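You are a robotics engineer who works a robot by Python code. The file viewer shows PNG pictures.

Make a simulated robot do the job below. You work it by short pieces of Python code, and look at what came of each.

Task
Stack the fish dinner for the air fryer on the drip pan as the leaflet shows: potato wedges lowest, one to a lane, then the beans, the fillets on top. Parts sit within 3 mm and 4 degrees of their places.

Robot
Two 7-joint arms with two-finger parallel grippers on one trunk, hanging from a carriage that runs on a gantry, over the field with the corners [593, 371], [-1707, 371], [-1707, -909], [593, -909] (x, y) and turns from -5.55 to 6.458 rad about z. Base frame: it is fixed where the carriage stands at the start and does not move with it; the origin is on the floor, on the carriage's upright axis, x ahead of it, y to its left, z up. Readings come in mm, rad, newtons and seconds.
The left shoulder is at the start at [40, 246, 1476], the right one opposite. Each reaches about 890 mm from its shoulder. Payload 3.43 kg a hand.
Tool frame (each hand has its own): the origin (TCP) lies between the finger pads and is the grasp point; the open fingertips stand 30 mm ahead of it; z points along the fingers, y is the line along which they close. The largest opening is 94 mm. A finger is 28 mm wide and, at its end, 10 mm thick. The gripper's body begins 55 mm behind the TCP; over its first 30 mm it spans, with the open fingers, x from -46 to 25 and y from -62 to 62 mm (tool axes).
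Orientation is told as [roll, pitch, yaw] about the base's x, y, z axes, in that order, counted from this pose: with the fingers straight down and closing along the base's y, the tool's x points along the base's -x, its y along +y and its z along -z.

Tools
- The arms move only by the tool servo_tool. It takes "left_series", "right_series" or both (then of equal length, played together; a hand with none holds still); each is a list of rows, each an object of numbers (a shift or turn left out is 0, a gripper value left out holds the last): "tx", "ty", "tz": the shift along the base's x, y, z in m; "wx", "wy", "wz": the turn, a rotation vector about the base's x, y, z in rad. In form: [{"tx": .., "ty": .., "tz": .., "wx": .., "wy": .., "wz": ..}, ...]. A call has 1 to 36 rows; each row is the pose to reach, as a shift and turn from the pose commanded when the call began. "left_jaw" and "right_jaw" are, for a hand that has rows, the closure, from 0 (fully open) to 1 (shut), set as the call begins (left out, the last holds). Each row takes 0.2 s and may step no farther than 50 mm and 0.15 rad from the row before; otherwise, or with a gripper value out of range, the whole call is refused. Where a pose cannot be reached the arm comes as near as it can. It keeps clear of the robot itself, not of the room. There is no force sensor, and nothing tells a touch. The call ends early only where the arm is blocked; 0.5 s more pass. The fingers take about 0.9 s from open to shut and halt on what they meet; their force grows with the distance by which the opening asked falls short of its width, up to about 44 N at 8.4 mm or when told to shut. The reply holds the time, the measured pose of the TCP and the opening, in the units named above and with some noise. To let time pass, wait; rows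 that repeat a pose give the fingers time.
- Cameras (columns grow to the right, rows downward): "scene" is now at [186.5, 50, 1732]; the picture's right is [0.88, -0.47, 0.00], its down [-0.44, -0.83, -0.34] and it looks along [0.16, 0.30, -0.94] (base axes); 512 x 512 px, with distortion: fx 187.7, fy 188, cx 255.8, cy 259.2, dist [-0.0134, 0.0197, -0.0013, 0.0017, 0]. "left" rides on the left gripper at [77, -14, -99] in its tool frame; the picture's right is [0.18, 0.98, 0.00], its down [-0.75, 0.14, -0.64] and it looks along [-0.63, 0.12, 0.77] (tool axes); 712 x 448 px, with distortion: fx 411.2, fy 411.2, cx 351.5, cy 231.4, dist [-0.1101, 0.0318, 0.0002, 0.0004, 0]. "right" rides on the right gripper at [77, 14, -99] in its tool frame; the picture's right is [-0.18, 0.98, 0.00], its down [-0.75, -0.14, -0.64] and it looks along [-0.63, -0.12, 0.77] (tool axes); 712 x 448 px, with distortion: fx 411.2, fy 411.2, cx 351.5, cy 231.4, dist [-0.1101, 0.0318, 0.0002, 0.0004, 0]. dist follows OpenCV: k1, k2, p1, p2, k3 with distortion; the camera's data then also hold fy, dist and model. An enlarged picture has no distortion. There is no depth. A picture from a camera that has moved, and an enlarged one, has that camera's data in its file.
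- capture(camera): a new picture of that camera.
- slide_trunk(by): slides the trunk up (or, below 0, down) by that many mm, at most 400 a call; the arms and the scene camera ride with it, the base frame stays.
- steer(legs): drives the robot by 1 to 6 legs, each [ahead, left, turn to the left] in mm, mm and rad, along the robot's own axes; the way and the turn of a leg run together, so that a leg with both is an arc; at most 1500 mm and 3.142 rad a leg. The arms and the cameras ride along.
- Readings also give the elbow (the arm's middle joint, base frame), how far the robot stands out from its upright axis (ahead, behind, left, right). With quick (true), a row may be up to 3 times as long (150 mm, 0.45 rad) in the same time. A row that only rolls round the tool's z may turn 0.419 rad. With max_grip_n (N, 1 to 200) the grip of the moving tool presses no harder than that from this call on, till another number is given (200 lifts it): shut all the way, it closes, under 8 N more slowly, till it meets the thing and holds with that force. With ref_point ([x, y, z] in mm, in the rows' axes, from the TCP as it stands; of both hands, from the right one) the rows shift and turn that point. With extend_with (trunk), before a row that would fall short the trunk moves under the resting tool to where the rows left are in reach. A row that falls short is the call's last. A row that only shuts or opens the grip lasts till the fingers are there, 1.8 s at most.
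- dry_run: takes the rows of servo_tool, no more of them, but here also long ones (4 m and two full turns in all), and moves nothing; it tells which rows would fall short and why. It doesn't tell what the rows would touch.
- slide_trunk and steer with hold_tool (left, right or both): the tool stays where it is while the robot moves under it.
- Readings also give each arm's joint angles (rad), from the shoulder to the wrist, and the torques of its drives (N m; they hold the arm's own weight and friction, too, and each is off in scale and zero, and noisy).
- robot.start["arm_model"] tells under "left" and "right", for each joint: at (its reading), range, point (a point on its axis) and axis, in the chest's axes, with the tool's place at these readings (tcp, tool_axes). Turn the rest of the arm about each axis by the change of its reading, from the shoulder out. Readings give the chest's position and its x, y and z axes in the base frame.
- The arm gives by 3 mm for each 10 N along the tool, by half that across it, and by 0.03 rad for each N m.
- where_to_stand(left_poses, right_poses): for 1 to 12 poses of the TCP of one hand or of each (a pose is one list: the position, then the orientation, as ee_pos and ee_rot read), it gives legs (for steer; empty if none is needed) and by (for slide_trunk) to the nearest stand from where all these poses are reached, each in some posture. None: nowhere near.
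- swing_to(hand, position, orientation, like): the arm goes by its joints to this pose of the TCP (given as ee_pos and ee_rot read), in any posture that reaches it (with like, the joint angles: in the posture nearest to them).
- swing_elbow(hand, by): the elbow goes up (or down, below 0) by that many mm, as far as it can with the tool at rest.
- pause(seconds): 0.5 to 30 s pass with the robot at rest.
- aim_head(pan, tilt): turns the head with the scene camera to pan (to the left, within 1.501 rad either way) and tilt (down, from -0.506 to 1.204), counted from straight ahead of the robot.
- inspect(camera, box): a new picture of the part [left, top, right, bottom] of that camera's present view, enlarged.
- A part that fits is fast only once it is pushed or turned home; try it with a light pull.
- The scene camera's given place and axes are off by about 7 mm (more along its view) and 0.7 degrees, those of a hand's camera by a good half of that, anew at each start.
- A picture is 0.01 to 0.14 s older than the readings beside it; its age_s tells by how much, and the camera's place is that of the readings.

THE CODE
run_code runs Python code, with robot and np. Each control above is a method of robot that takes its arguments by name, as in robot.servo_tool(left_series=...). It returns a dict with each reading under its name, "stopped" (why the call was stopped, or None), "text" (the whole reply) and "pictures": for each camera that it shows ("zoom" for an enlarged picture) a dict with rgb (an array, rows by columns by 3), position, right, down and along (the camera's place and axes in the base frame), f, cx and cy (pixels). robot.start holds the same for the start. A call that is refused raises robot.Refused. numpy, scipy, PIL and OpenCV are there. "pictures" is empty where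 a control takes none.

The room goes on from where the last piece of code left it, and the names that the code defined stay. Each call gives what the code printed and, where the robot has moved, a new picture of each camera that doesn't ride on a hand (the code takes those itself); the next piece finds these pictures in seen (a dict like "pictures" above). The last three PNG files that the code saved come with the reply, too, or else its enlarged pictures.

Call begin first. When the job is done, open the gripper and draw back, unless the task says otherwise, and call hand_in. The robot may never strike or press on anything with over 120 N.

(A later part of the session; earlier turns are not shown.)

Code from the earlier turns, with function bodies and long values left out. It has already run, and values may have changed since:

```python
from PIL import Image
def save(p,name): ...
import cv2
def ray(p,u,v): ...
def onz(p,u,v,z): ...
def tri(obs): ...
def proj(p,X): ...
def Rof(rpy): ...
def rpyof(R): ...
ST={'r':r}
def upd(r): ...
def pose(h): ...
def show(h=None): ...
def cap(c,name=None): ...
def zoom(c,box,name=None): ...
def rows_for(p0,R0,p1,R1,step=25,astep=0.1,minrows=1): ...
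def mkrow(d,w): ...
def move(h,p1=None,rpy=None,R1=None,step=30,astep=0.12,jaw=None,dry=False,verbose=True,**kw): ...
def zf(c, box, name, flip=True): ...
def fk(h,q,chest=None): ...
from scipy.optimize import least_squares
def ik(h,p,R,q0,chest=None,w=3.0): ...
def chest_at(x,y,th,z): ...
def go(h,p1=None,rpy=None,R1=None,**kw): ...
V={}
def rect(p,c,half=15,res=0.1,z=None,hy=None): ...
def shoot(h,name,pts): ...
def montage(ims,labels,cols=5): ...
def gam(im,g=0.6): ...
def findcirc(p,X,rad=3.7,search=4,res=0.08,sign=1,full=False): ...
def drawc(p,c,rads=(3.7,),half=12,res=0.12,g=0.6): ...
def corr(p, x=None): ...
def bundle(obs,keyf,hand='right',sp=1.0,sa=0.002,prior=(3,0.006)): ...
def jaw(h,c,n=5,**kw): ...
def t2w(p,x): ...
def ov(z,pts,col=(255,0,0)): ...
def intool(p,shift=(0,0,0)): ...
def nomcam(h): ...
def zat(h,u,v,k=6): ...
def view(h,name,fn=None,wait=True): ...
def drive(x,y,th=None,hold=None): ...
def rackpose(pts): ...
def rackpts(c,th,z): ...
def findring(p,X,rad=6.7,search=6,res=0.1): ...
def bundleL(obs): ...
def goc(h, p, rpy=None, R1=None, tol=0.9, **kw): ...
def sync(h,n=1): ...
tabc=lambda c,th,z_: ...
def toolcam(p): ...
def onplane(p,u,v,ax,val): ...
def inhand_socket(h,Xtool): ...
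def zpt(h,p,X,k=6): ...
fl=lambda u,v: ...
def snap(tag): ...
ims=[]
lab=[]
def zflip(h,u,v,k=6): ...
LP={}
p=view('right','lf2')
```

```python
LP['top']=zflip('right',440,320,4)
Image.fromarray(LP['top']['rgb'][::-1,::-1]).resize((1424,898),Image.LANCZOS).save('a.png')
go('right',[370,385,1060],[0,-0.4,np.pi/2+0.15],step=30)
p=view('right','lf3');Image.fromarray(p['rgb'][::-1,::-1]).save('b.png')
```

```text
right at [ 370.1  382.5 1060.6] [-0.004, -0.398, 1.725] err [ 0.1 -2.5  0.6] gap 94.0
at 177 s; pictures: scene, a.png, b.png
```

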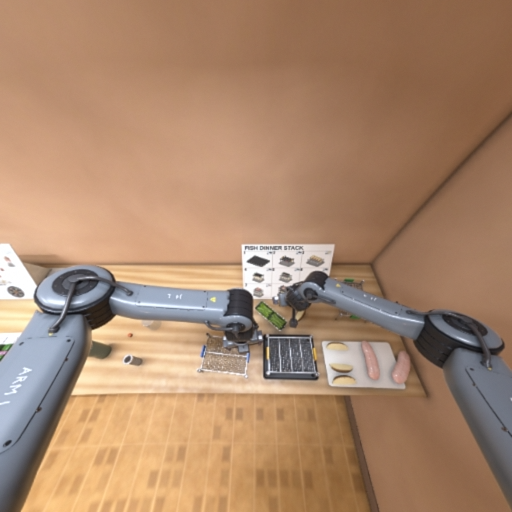

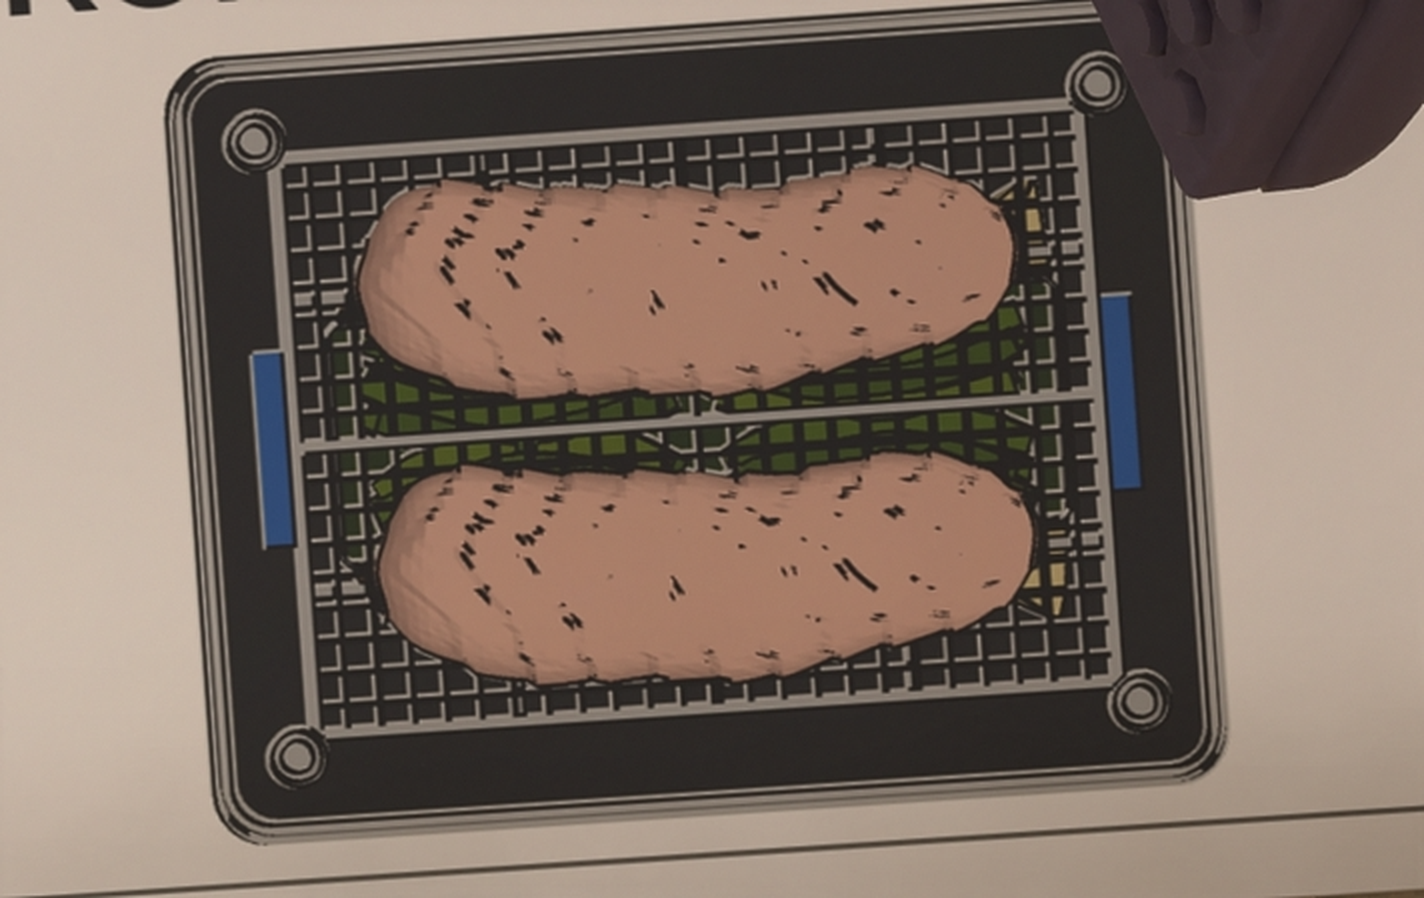

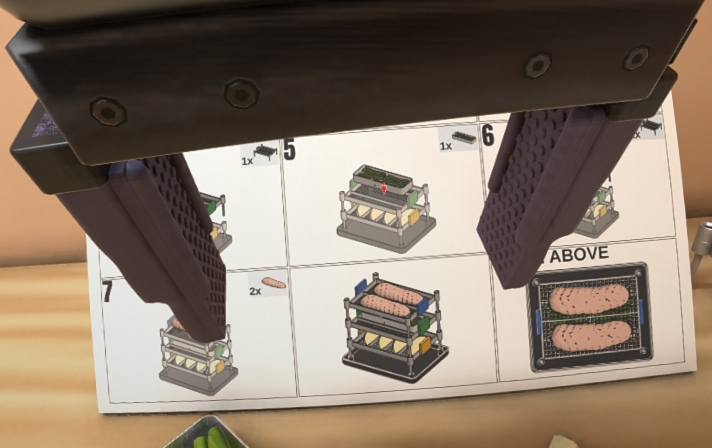

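```python
LP[5]=zflip('right',385,208,4.5);LP[8]=zflip('right',395,328,3.8)
big=lambda z,n:Image.fromarray(z['rgb'][::-1,::-1]).resize((1424,898),Image.LANCZOS).save(n)
big(LP[5],'a.png');big(LP[8],'b.png')
go('right',[330,385,1060],[0,-0.4,np.pi/2+0.5],step=30)
p=view('right','lf4')
X=tri([(V['lf1'],711-36,447-345),(V['lf2'],711-50,447-228)]);print(X)
LP[4]=zpt('right',p,X[0],4.2);big(LP[4],'c.png')
```

```text
right at [ 327.9  383.6 1059.7] [-0.003, -0.396, 2.071] err [-2.1 -1.4 -0.3] gap 94.0
(array([228.43685563, 537.6913045 , 982.32301648]), [0.7, 0.7])
at 179 s; pictures: scene, a.png, b.png, c.png
```

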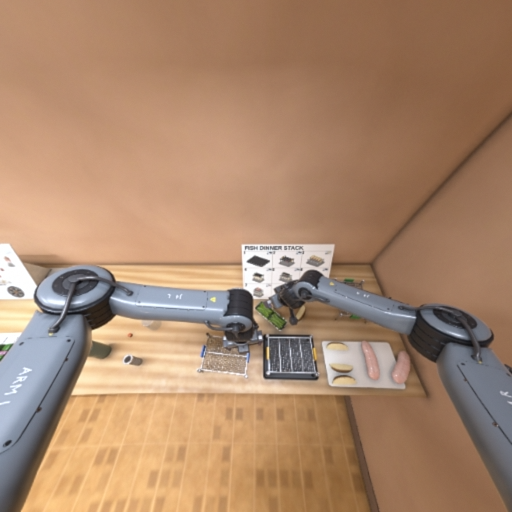

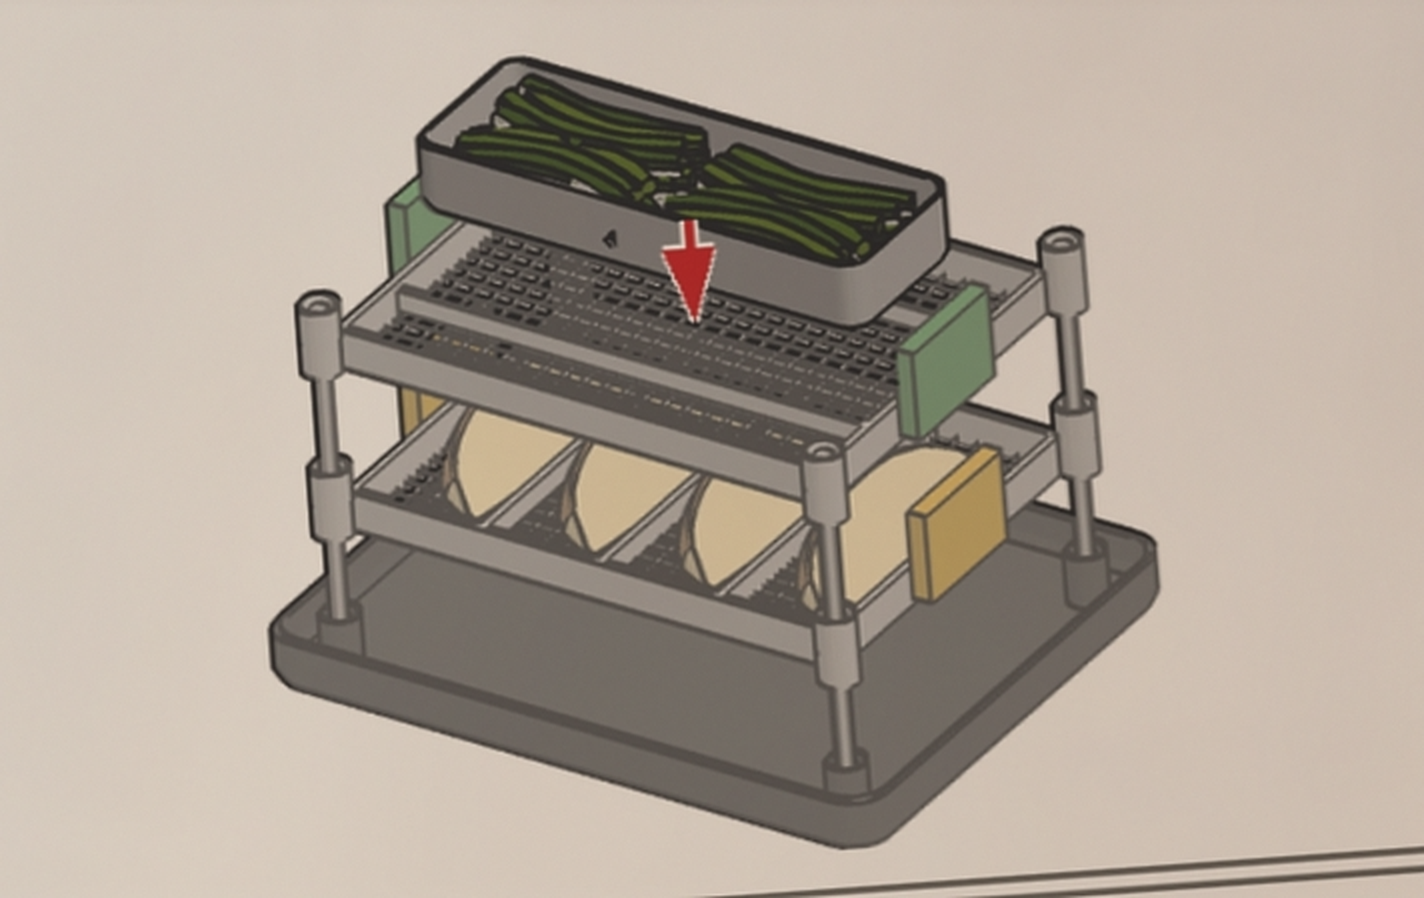

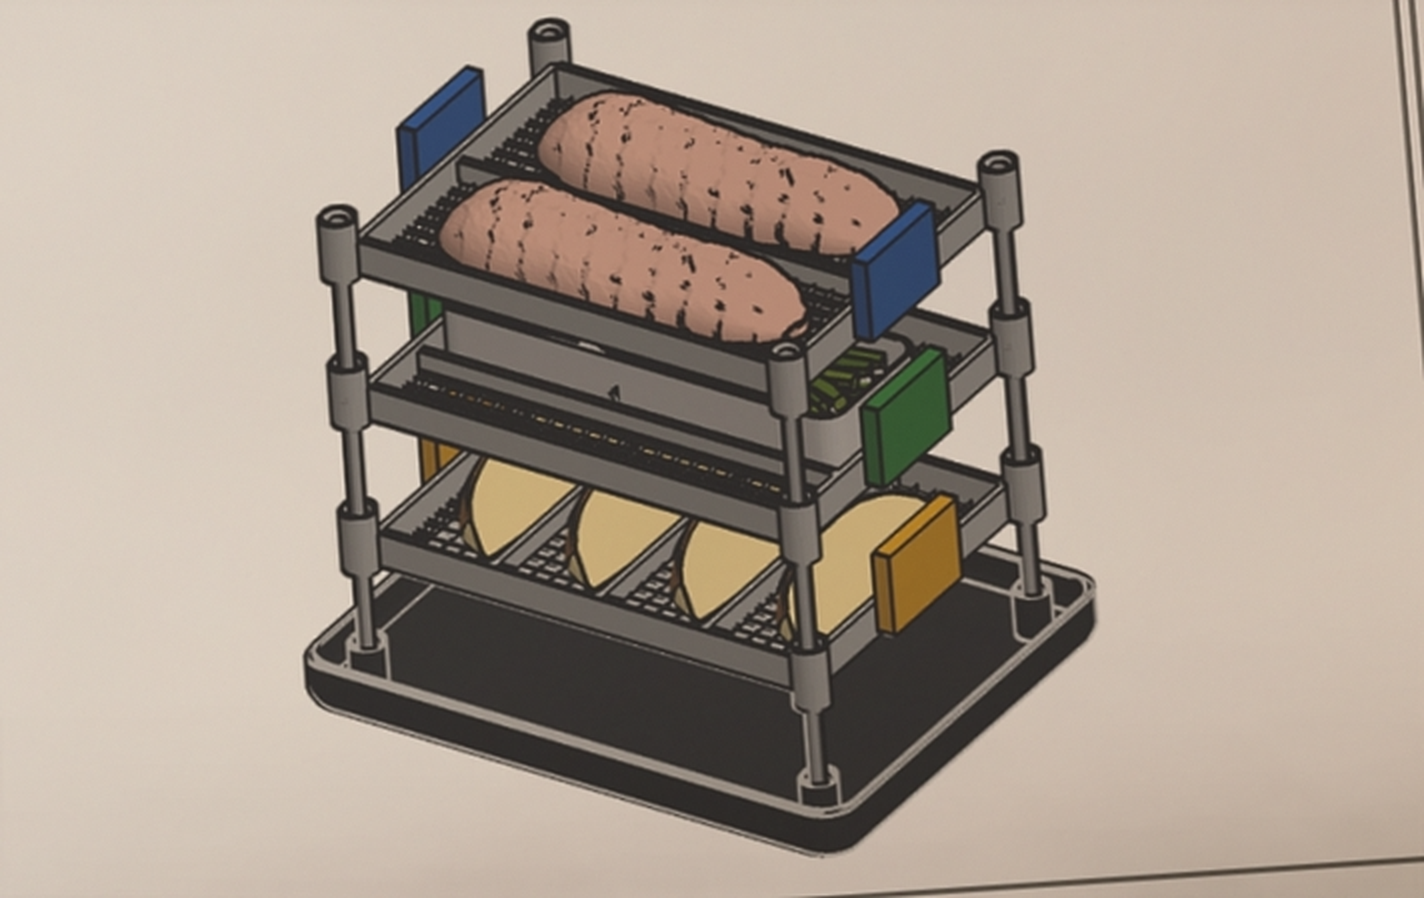

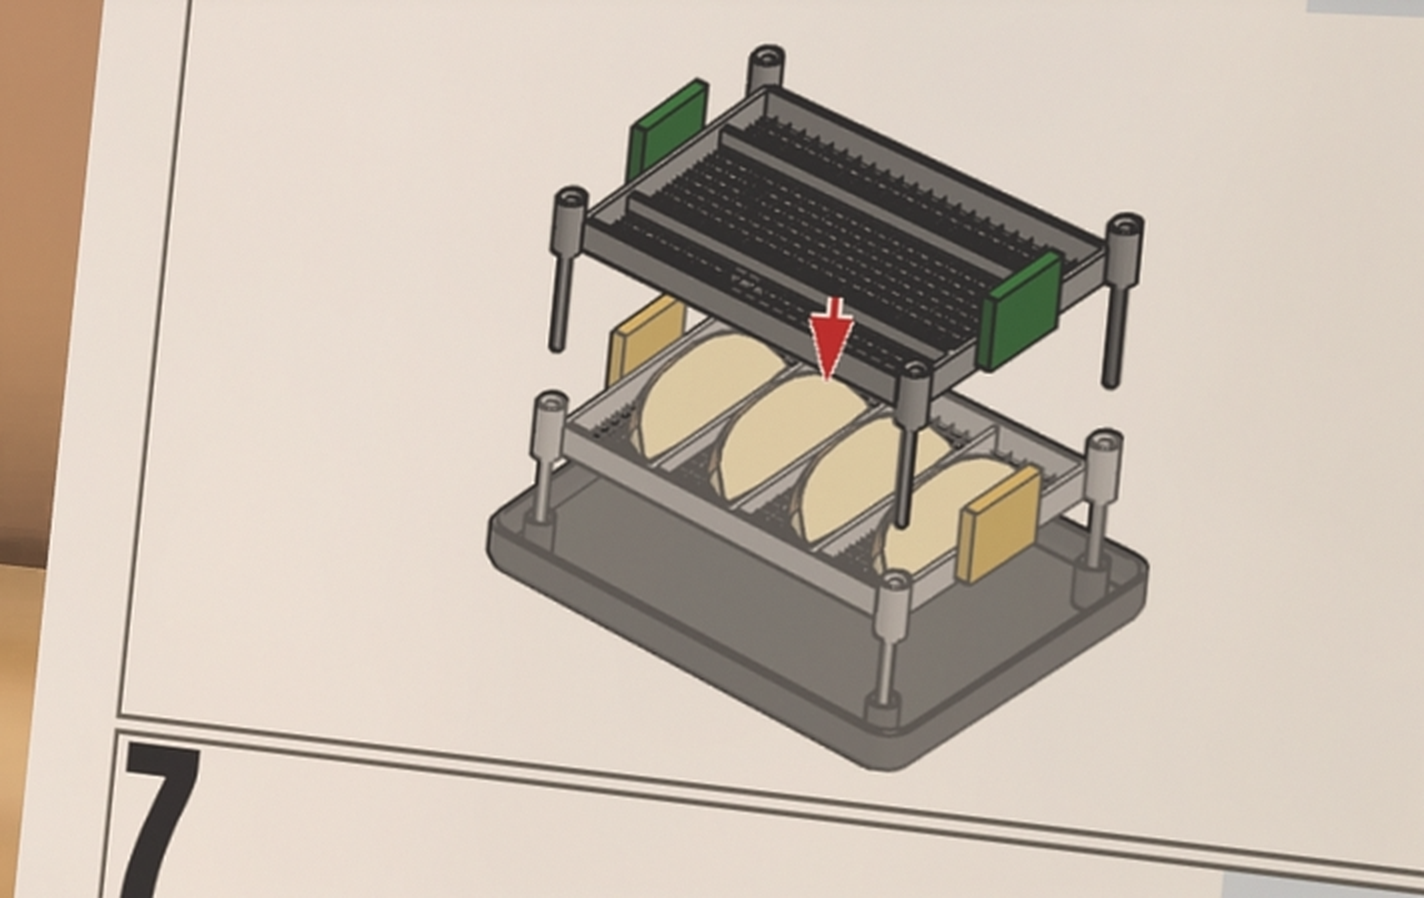

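```python
Ht=cv2.getPerspectiveTransform(np.float32([[253,142],[1097,84],[296,757],[1139,702]]),np.float32([[-94.5,69.4],[94.5,69.4],[-94.5,-69.4],[94.5,-69.4]]))
tt=lambda *p:cv2.perspectiveTransform(np.float32([p]).reshape(1,-1,2),Ht)[0].round(1)
print('wedge4 edge',tt([1064,560],[1063,612],[1040,205],[1036,185]))
bigtop=np.array(Image.fromarray(LP['top']['rgb'][::-1,::-1]).resize((1424,898),Image.LANCZOS))
Sm=np.array([[5,0,600],[0,-5,450],[0,0,1.]])
TOP=cv2.warpPerspective(bigtop,Sm@Ht,(1200,900));Image.fromarray(gam(TOP,.8)).save('a.png')
# panel 3 camera by least squares (affine plus weak perspective)
def fitcam(X,uv):
    X=np.array(X,float);uv=np.array(uv,float)
    A=np.linalg.lstsq(np.c_[X,np.ones(len(X))],uv,rcond=None)[0]
    def f(x): 
        h=np.c_[X,np.ones(len(X))]@x[:8].reshape(4,2); w=1+X@x[8:]
        return np.r_[((h/w[:,None])-uv).ravel(),x[8:]*3000]
    s=least_squares(f,np.r_[A.ravel(),0,0,0]);x=s.x;print('res',s.fun.round(1))
    return lambda P:(np.r_[P,1]@x[:8].reshape(4,2))/(1+np.dot(P,x[8:]))
c3=fitcam([[-94.5,-69.4,0],[94.5,-69.4,0],[94.5,69.4,0],[-94.5,-69.4,-54],[94.5,-69.4,-54],[94.5,69.4,-54],[97.7,-22,9],[97.7,22,9],[-91.3,-22,9]],[[180,380],[861,543],[1165,263],[197,568],[884,733],[1193,447],[975,412],[1072,327],[295,252]])
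for a,b in [((360,319),(582,126)),((520,356),(740,161)),((678,393),(897,198)),((838,431),(1056,236))]:
    s=least_squares(lambda x:np.r_[c3([x[0],-x[1],x[2]])-a,c3([x[0],x[1],x[2]])-b],[0,40,0]);print(s.x.round(1),s.fun.round(1))
for a in [(441,324),(599,362),(759,399),(920,438)]:
    print('arrow',least_squares(lambda x:c3([x[0],0,x[1]])-a,[0,0]).x.round(1))
go('right',[455,345,1000],[0,0.1,np.pi/2],step=30);p=view('right','w0a','b.png');show('right')
```

```text
wedge4 edge [[ 80.  -36.5]
 [ 79.  -48.1]
 [ 80.   43.2]
 [ 79.4  47.8]]
res [-1.2 -2.1  0.4 -1.9  1.6 -2.3  0.   0.3  0.9  0.1 -1.   0.4 -0.7  3.6
 -1.1 -0.   1.2  1.8 -0.   0.4  0.4]
[-55.7  48.9  14.3] [ 0.7  0.8 -0.7 -0.8]
[-11.1  49.   14.9] [ 0.3  0.3 -0.3 -0.3]
[33.  49.  15.1] [ 0.6  0.7 -0.6 -0.7]
[77.5 49.1 15.1] [ 0.9  1.  -0.9 -1. ]
arrow [-67.6 -18.1]
arrow [-23.6 -18.2]
arrow [ 21.  -17.9]
arrow [ 65.8 -18. ]
right at [ 454.2  345.9 1000. ] [-0.001, 0.097, 1.569] err [-0.8  0.9  0. ] gap 94.0
right [454.1, 344.8, 999.3] [-0.003, 0.097, 1.571] gap 94.0 elbow [601.7, 157.1, 1381.2] q [1.101, 0.407, -1.595, 1.011, -1.243, -0.199, 2.15]
t 181.1 stopped None base [253.9, -167.9, 1.575] chest z 1528.8
at 181 s; pictures: scene, a.png, b.png
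```

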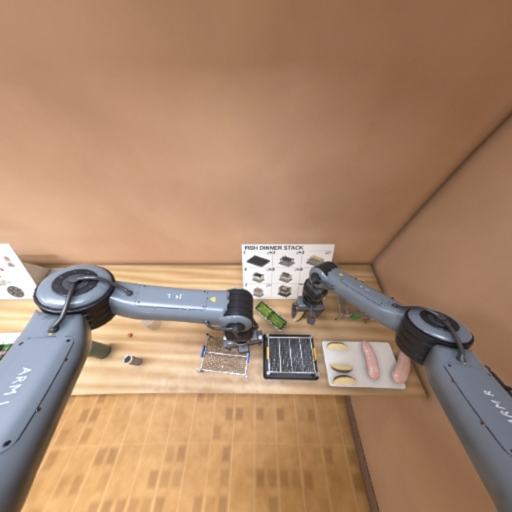

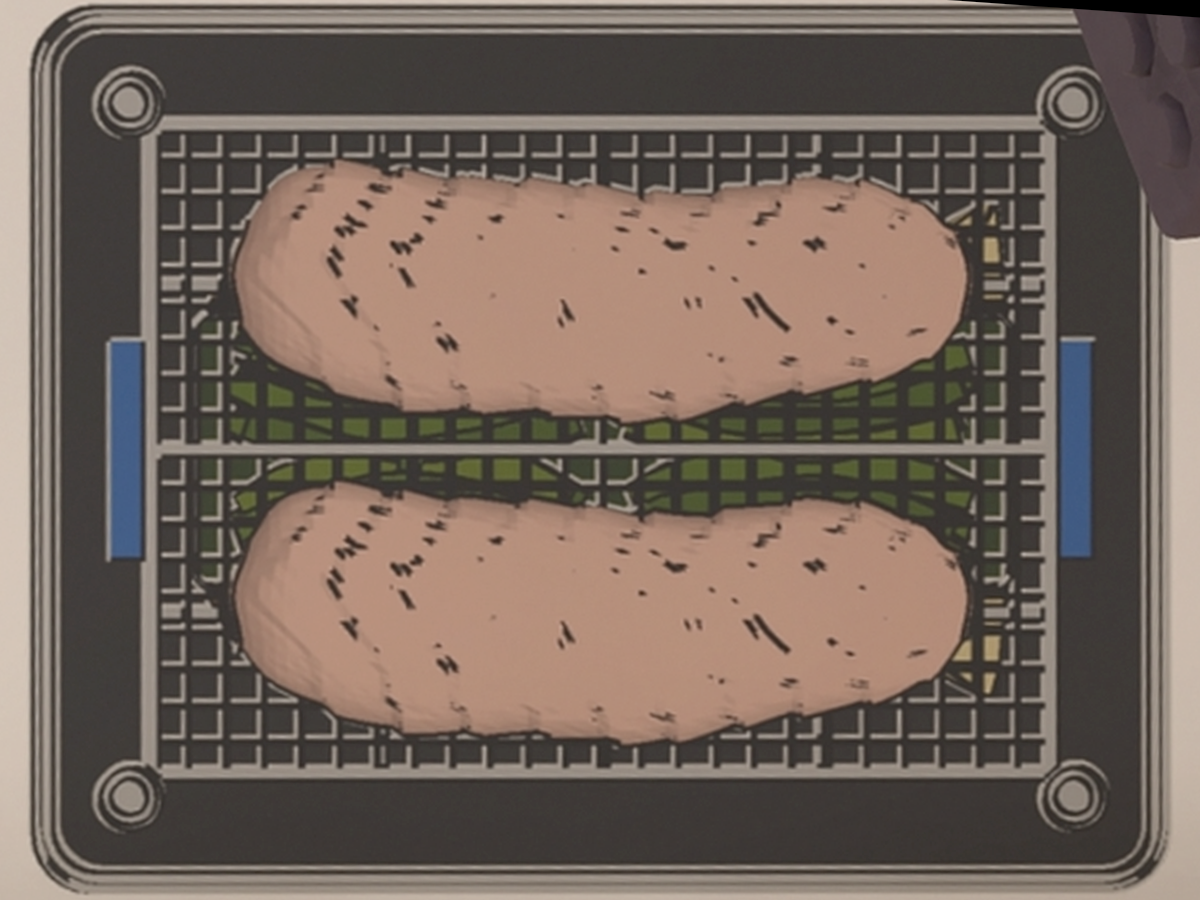

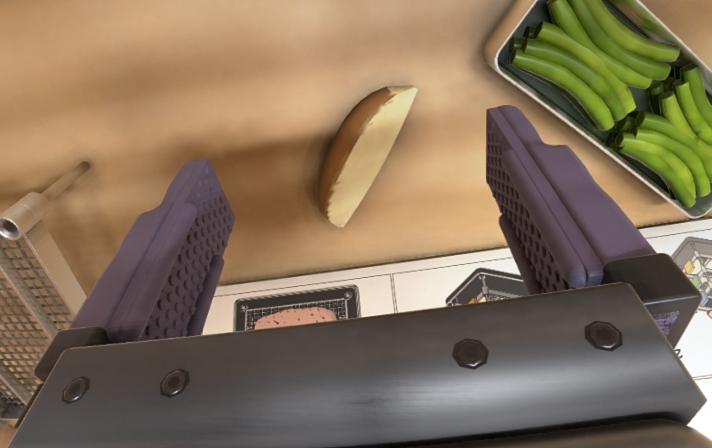

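```python
W=[]
W.append(zat('right',368,155,2.6))
e1=onz(V['w0a'],417,88,882);e2=onz(V['w0a'],343,226,882);print(e1,e2,np.linalg.norm(e1-e2),np.arctan2(*(e2-e1)[1::-1]))
c=(e1+e2)/2;th=np.arctan2(*(e2-e1)[1::-1]);dv=np.array([np.cos(th),np.sin(th),0]);nv=np.array([np.sin(th),-np.cos(th),0])
P=c+12*nv-70*dv;P[2]=965
go('right',P,[0,-0.15,th+0.1],step=30);p=view('right','w0b');W.append(zpt('right',p,c+12*nv+[0,0,8],2.6))
P=c+35*nv;P[2]=990
go('right',P,[0,0.1,th+np.pi/2],step=30);p=view('right','w0c');W.append(zpt('right',p,c+12*nv+[0,0,8],2.2));show('right')
for z,n in zip(W,'abc'): save(z,n+'.png')
```

```text
[419.46190236 344.14526059 882.        ] [475.18578868 423.59537841 882.        ] 97.04366402663801 0.9591518520824921
right at [415.2 319.3 963.4] [0.0, -0.147, 1.06] err [-1.8 -0.4 -1.6] gap 94.0
right at [477.1 363.3 989. ] [0.001, 0.1, 2.532] err [ 1.1 -0.5 -1. ] gap 94.0
right [476.9, 363.5, 989.1] [0.001, 0.096, 2.526] gap 94.0 elbow [586.3, 173.6, 1408.5] q [1.215, 0.349, -1.902, 0.96, -1.107, -0.058, 1.281]
t 186.5 stopped None base [253.8, -167.9, 1.575] chest z 1530.4
at 186 s; pictures: scene, a.png, b.png, c.png
```

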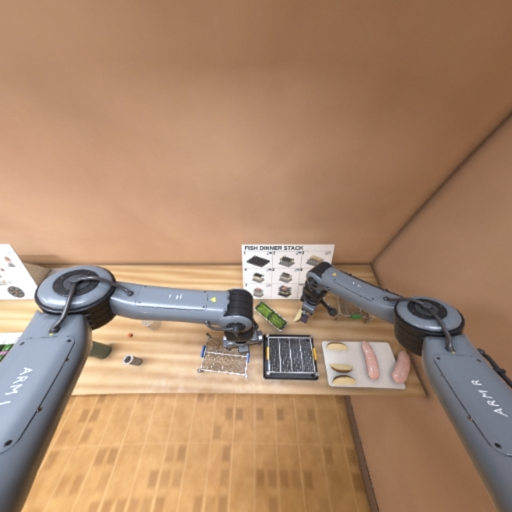

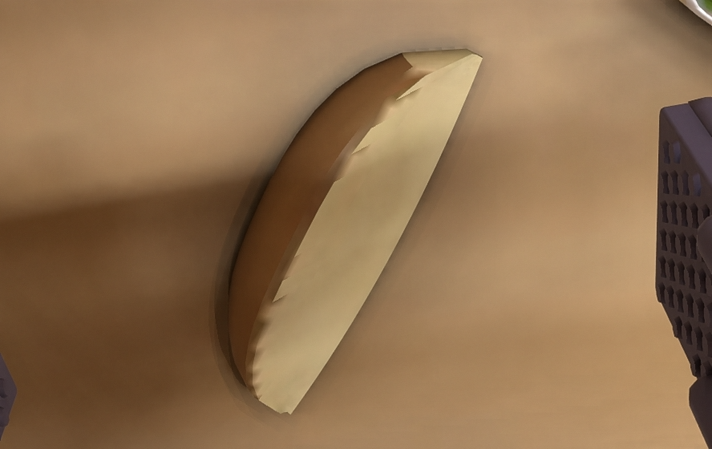

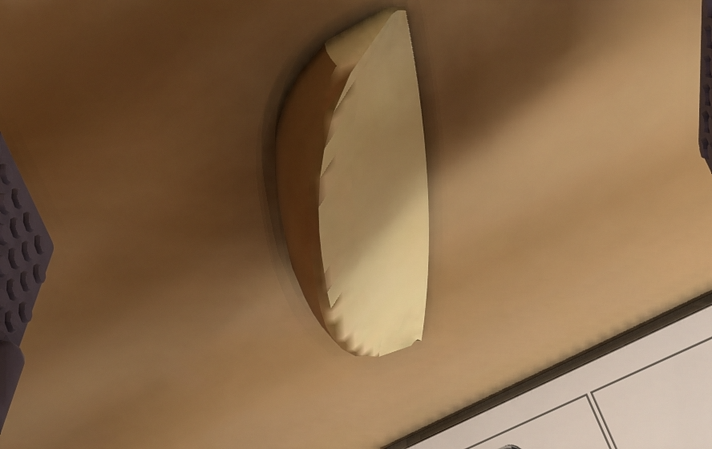

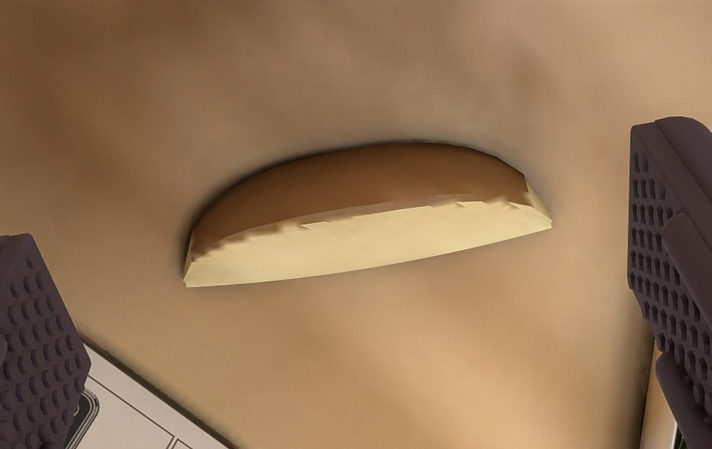

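```python
E1=tri([(W[0],482,57),(W[1],405,11),(W[2],551,226)]);E2=tri([(W[0],291,413),(W[1],421,343),(W[2],187,287)]);print(E1,E2)
print('skin corner',tri([(W[0],402,54),(W[1],325,45),(W[2],524,175)]))
c=(E1[0]+E2[0])/2;th=np.arctan2(*(E2[0]-E1[0])[1::-1]);dv=np.array([np.cos(th),np.sin(th),0]);nv=np.array([np.sin(th),-np.cos(th),0]);print(c,th,np.linalg.norm(E1[0]-E2[0]))
def rectr(p,c,th,hx,hy,res=0.15,grid=10,g=0.8):
    # picture x axis along direction th, y up
    xs=np.arange(-hx,hx,res)+res/2;ys=-(np.arange(-hy,hy,res)+res/2)
    X,Y=np.meshgrid(xs,ys);co,si=np.cos(th),np.sin(th)
    P=np.stack([(c[0]+co*X-si*Y).ravel(),(c[1]+si*X+co*Y).ravel(),np.full(X.size,c[2])],1)
    uv=proj(p,P).astype(np.float32)
    im=np.ascontiguousarray(gam(cv2.remap(p['rgb'],uv[:,0].reshape(X.shape),uv[:,1].reshape(X.shape),cv2.INTER_LINEAR),g))
    if grid:
        o=im.copy()
        for x in np.arange(-(hx//grid)*grid,hx,grid): cv2.line(o,(int(round((x+hx)/res)),0),(int(round((x+hx)/res)),im.shape[0]),(255,0,0) if x==0 else (0,255,255),1)
        for y in np.arange(-(hy//grid)*grid,hy,grid): cv2.line(o,(0,int(round((y+hy)/res))),(im.shape[1],int(round((y+hy)/res))),(255,0,0) if y==0 else (0,255,255),1)
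        im=cv2.addWeighted(im,0.65,o,0.35,0)
    return im
Image.fromarray(montage([rectr(z,np.r_[c[:2],882],th-np.pi/2,40,65) for z in W],'abc',3)).save('a.png')
# ridge: intersect ray of view c with plane of the middle, compare with view b
for uv in [(372,212)]:
    o,d=ray(W[2],*uv)
    for h in (12,15,18,21,24):
        X=onz(W[2],*uv,882+h);print(h,((X-c)@nv).round(1),((X-c)@dv).round(1),proj(W[1],X).round())
```

```text
(array([419.24857574, 344.14143671, 882.50999431]), [0.1, 1.0, 1.2]) (array([475.23825396, 423.36289929, 883.95130384]), [0.2, 1.1, 1.1])
skin corner (array([435.2157888 , 340.2855503 , 882.90182995]), [0.3, 0.8, 1.0])
[447.24341485 383.752168   883.23064907] 0.9555552738253796 97.02041833539523
12 17.8 -4.9 [[328. 225.]]
15 19.0 -5.1 [[322. 235.]]
18 20.2 -5.2 [[316. 246.]]
21 21.5 -5.4 [[310. 256.]]
24 22.7 -5.6 [[304. 267.]]
at 186 s; pictures: a.png
```

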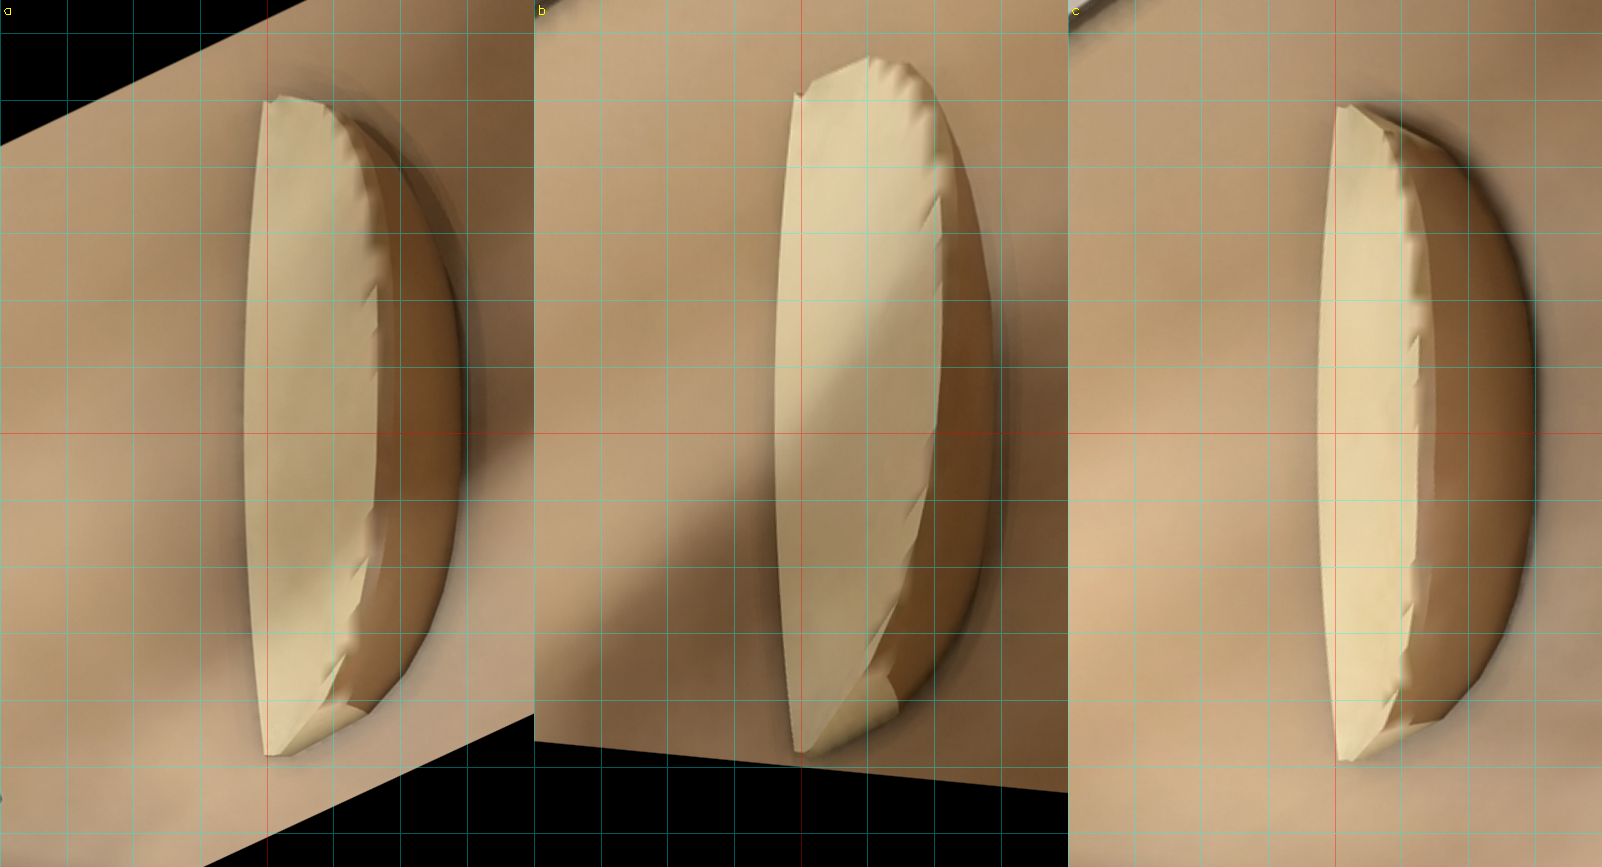

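```python
w0c=c+13*nv;print(w0c)
psi=th
go('right',[w0c[0],w0c[1],960],[0,0,psi],step=25,jaw=0.5);show('right')
go('right',[w0c[0],w0c[1],925],step=10)
p=view('right','w0d','a.png')
Image.fromarray(rectr(zpt('right',p,np.r_[w0c[:2],882],2),np.r_[w0c[:2],882.5],th-np.pi/2,45,65)).save('b.png')
```

```text
[457.85966134 376.24914792 883.23064907]
right at [458.5 378.1 959.6] [0.0, 0.003, 0.951] err [ 0.6  1.9 -0.4] gap 47.0
right [458.5, 378.1, 959.6] [0.0, 0.003, 0.951] gap 47.0 elbow [574.0, 150.6, 1353.3] q [0.997, 0.328, -1.464, 0.785, -1.114, -0.305, 2.548]
t 189.7 stopped None base [253.8, -167.9, 1.575] chest z 1529.7
right at [456.3 376.6 924.2] [-0.001, 0.003, 0.954] err [-1.6  0.4 -0.8] gap 47.0
at 192 s; pictures: scene, a.png, b.png
```

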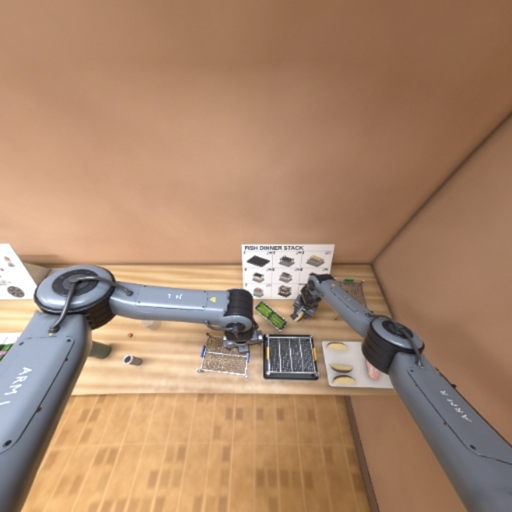

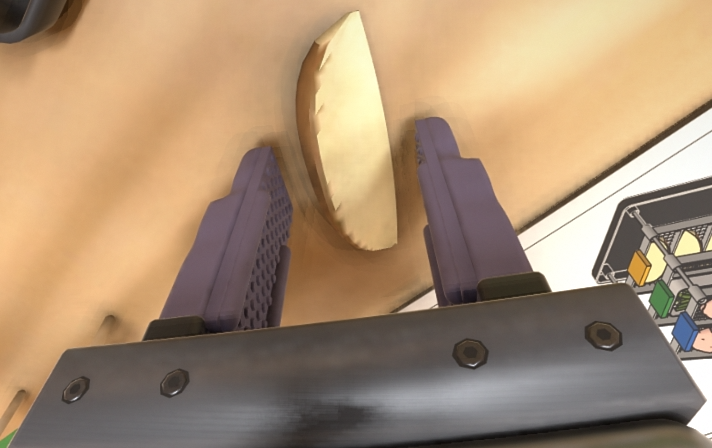

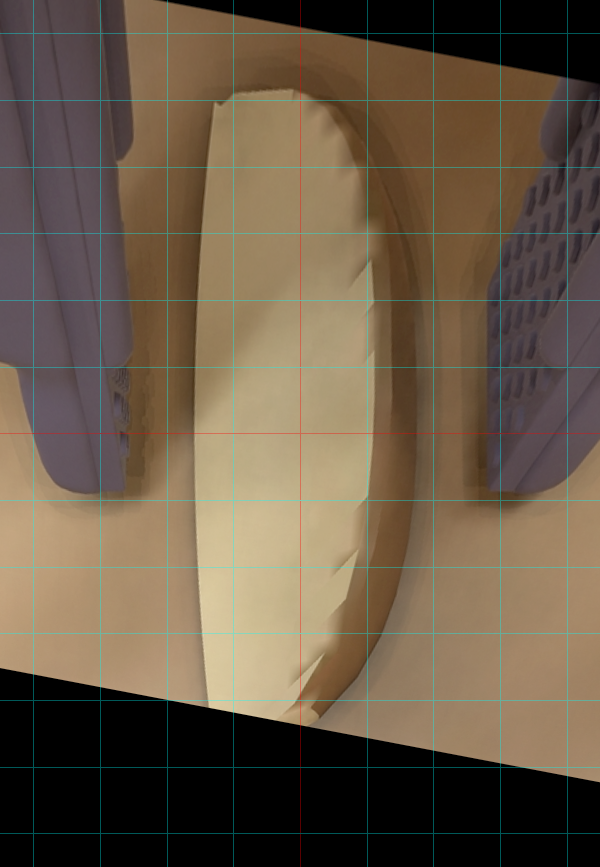

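```python
def track(a,b):
    A=cv2.cvtColor(a['rgb'],cv2.COLOR_RGB2GRAY);B=cv2.cvtColor(b['rgb'],cv2.COLOR_RGB2GRAY)
    T=A[124:324,256:456];m=cv2.matchTemplate(B,T,cv2.TM_CCOEFF_NORMED);j,i=np.unravel_index(m.argmax(),m.shape);return i-256,j-124
go('right',[w0c[0],w0c[1],917],step=4)
p=view('right','tmp');uv=proj(p,E2[0]+5*nv)[0];prev=zat('right',*uv)
for z_ in [916,915,914,913,912,911,910]:
    go('right',[w0c[0],w0c[1],z_],verbose=False);view('right','tmp');cur=zat('right',*uv)
    print(z_,ST['r']['right_ee_pos'],track(prev,cur),ST['r']['right_joint torques']);prev=cur
save(V['tmp'],'a.png')
```

```text
right at [458.1 376.3 916.2] [-0.001, 0.003, 0.954] err [ 0.2  0.1 -0.8] gap 47.0
916 [457.6, 377.0, 915.7] (np.int64(7), np.int64(15)) [23.23, 0.05, 6.11, 0.74, -0.03, 0.06, 0.16]
915 [457.2, 377.4, 915.2] (np.int64(1), np.int64(11)) [23.24, 0.79, 5.34, 0.68, -0.04, 0.03, 0.17]
914 [457.6, 377.0, 913.6] (np.int64(1), np.int64(11)) [23.7, 0.32, 5.16, 1.03, -0.04, 0.04, 0.17]
913 [457.7, 374.4, 912.3] (np.int64(1), np.int64(11)) [22.98, 0.52, 5.75, 0.84, -0.07, 0.11, 0.2]
912 [457.8, 374.5, 912.3] (np.int64(1), np.int64(-1)) [23.3, 0.28, 5.65, 0.86, -0.06, 0.05, 0.2]
911 [457.1, 377.4, 911.9] (np.int64(0), np.int64(14)) [23.71, 0.58, 5.54, 0.78, -0.03, 0.02, 0.19]
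910 [457.5, 376.6, 910.2] (np.int64(-9), np.int64(12)) [23.01, -0.36, 5.89, 0.28, -0.07, 0.08, 0.14]
at 201 s; pictures: scene, a.png
```

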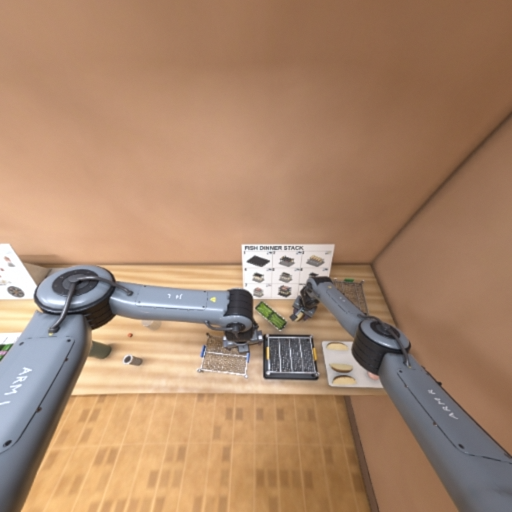

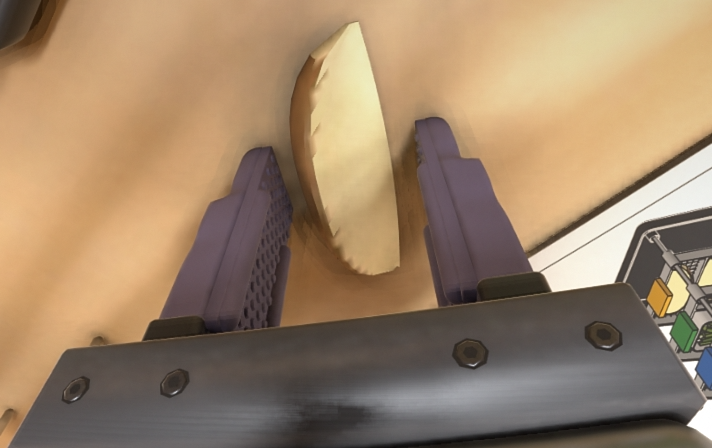

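```python
for z_ in [909,908,907]:
    go('right',[w0c[0],w0c[1],z_],verbose=False);view('right','tmp');cur=zat('right',*uv)
    d=track(prev,cur);print(z_,ST['r']['right_ee_pos'],ST['r']['right_ee_rot'],d,ST['r']['right_joint torques']);prev=cur
    if ST['r']['right_joint torques'][0]<20.5: break
save(zat('right',350,170,3),'a.png')
```

```text
909 [457.4, 376.6, 910.1] [-0.001, 0.003, 0.955] (np.int64(-2), np.int64(1)) [22.33, 0.15, 5.03, 0.95, 0.39, 0.0, 0.23]
908 [457.4, 376.7, 910.2] [-0.001, 0.005, 0.955] (np.int64(0), np.int64(0)) [21.44, 0.4, 4.92, 0.52, 1.05, -0.05, 0.19]
907 [457.4, 376.7, 910.2] [-0.001, 0.005, 0.955] (np.int64(0), np.int64(0)) [20.69, 0.83, 4.41, 0.12, 1.69, -0.12, 0.17]
at 203 s; pictures: scene, a.png
```

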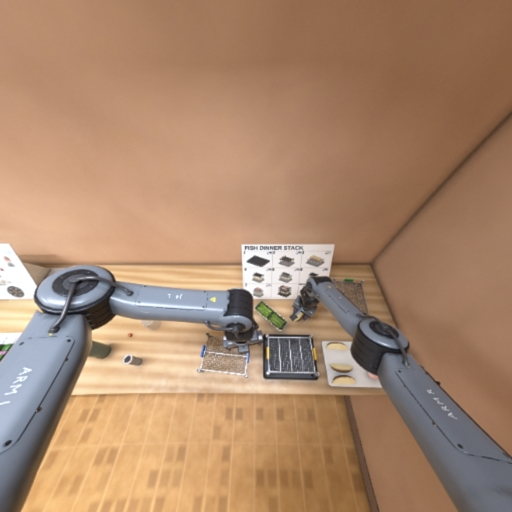

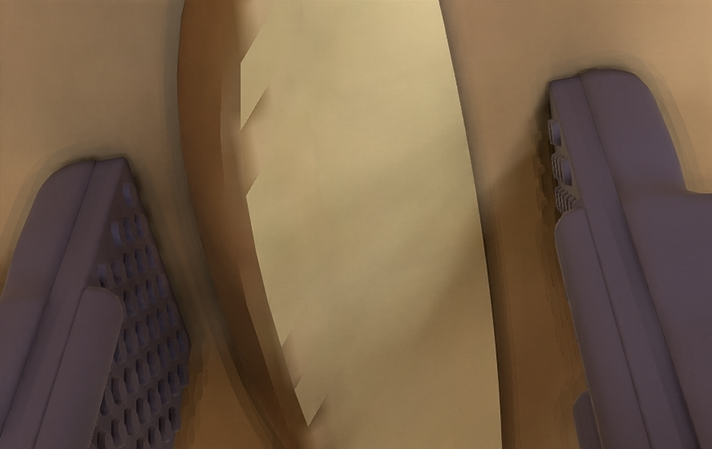

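```python
go('right',[w0c[0],w0c[1],909.6],verbose=False);upd(robot.pause(seconds=0.5));print(ST['r']['right_joint torques'])
jaw('right',1,n=8,max_grip_n=10);print(ST['r']['right_joint torques'],ST['r']['right_ee_pos'])
view('right','tmp');za=zat('right',350,150,1.7)
go('right',[w0c[0],w0c[1],925],step=3)
view('right','tmp');zb=zat('right',350,150,1.7);show('right')
Image.fromarray(np.vstack([za['rgb'],zb['rgb']])).save('a.png')
```

```text
[22.91, -0.67, 5.21, -0.13, 0.5, 0.01, 0.21]
right gap 30.2 None
[21.07, -0.15, 4.87, 0.72, -0.31, 0.13, 0.22] [457.4, 376.7, 910.1]
right at [456.9 375.2 924.8] [-0.001, 0.001, 0.956] err [-1.  -1.  -0.2] gap 30.2
right [456.7, 375.4, 924.8] [-0.001, 0.001, 0.956] gap 30.1 elbow [545.4, 144.7, 1340.8] q [0.956, 0.237, -1.475, 0.592, -1.03, -0.269, 2.44]
t 209.9 stopped None base [253.8, -167.9, 1.575] chest z 1529.7
at 210 s; pictures: scene, a.png
```

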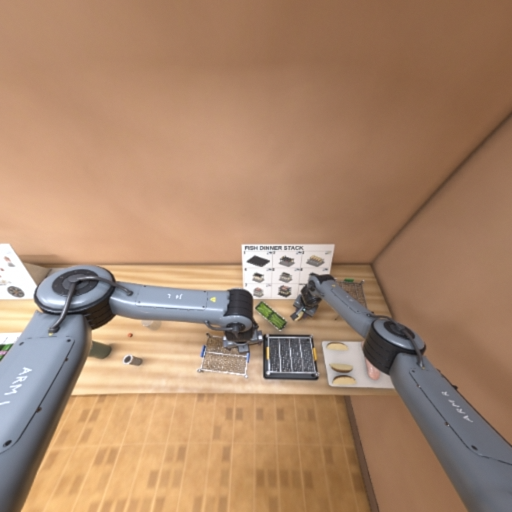

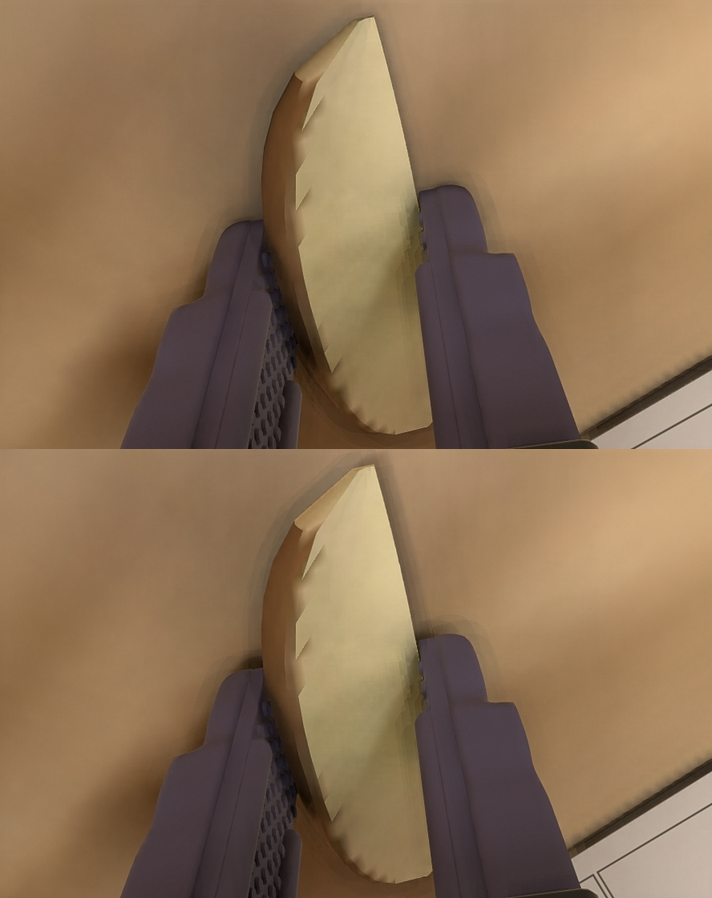

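```python
def toolrect(z,zt=29.5,hx=60,hy=35,res=0.12):
    # tool frame seen from the camera side: mirror y so that it reads like a top view
    tc=toolcam(z);q=dict(tc);M=np.array([-1,1,-1.])
    for k in ['position','right','down','along']: q[k]=np.array(tc[k])*M
    return rectr(q,[0,0,-zt],0,hx,hy,res)
Image.fromarray(toolrect(zb)).save('a.png')
tc=toolcam(zb)
for n,uv in dict(tip=(373,465-449),skinc=(295,522-449),edge1=(400,570-449),padc=(421,640-449),outer=(487,702-449),step=(517,704-449),up=(575,860-449)).items():
    print(n,onplane(tc,*uv,2,29.5).round(1) if n in('tip','skinc','edge1') else onplane(tc,*uv,0,13.8).round(1))
go('right',[w0c[0],w0c[1],1030],step=15)
go('left',[60,220,1120],step=30)
go('right',[400,290,1050],[0,0,th+1.8],step=20,astep=0.1);show('right')
go('right',[375,260,1060],[0,0,1.5*np.pi],step=20,astep=0.1);show('right')
p=view('right','k1','b.png')
```

```text
tip [46.8 12.5 29.5]
skinc [40.2 -3.  29.5]
edge1 [28.1 14.4 29.5]
padc [13.8 16.5 28.4]
outer [13.8 25.7  1.1]
step [13.8 30.2 -1. ]
up [ 13.8  30.4 -38. ]
right at [ 457.7  376.7 1028.8] [0.001, -0.003, 0.954] err [-0.2  0.5 -1.2] gap 30.2
left at [  60.7  222.2 1117. ] [0.001, 0.006, -1.404] err [ 0.7  2.2 -3. ] gap 93.3
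right at [ 398.3  290.4 1049.6] [-0.001, 0.002, 2.758] err [-1.7  0.4 -0.4] gap 30.1
right [398.3, 290.4, 1049.6] [-0.001, 0.002, 2.758] gap 30.1 elbow [632.0, 162.9, 1417.8] q [1.216, 0.497, -1.735, 1.513, -1.216, -0.291, 1.375]
t 217.0 stopped None base [253.9, -167.9, 1.575] chest z 1530.7
right at [ 374.8  259.5 1058.7] [0.002, 0.003, -1.568] err [-0.2 -0.5 -1.3] gap 30.1
right [374.8, 259.5, 1058.7] [0.002, 0.003, -1.568] gap 30.1 elbow [609.2, 188.0, 1473.0] q [1.433, 0.412, -2.059, 1.667, -1.042, -0.178, -0.332]
t 221.6 stopped None base [253.9, -167.9, 1.575] chest z 1531.7
at 222 s; pictures: scene, a.png, b.png
```

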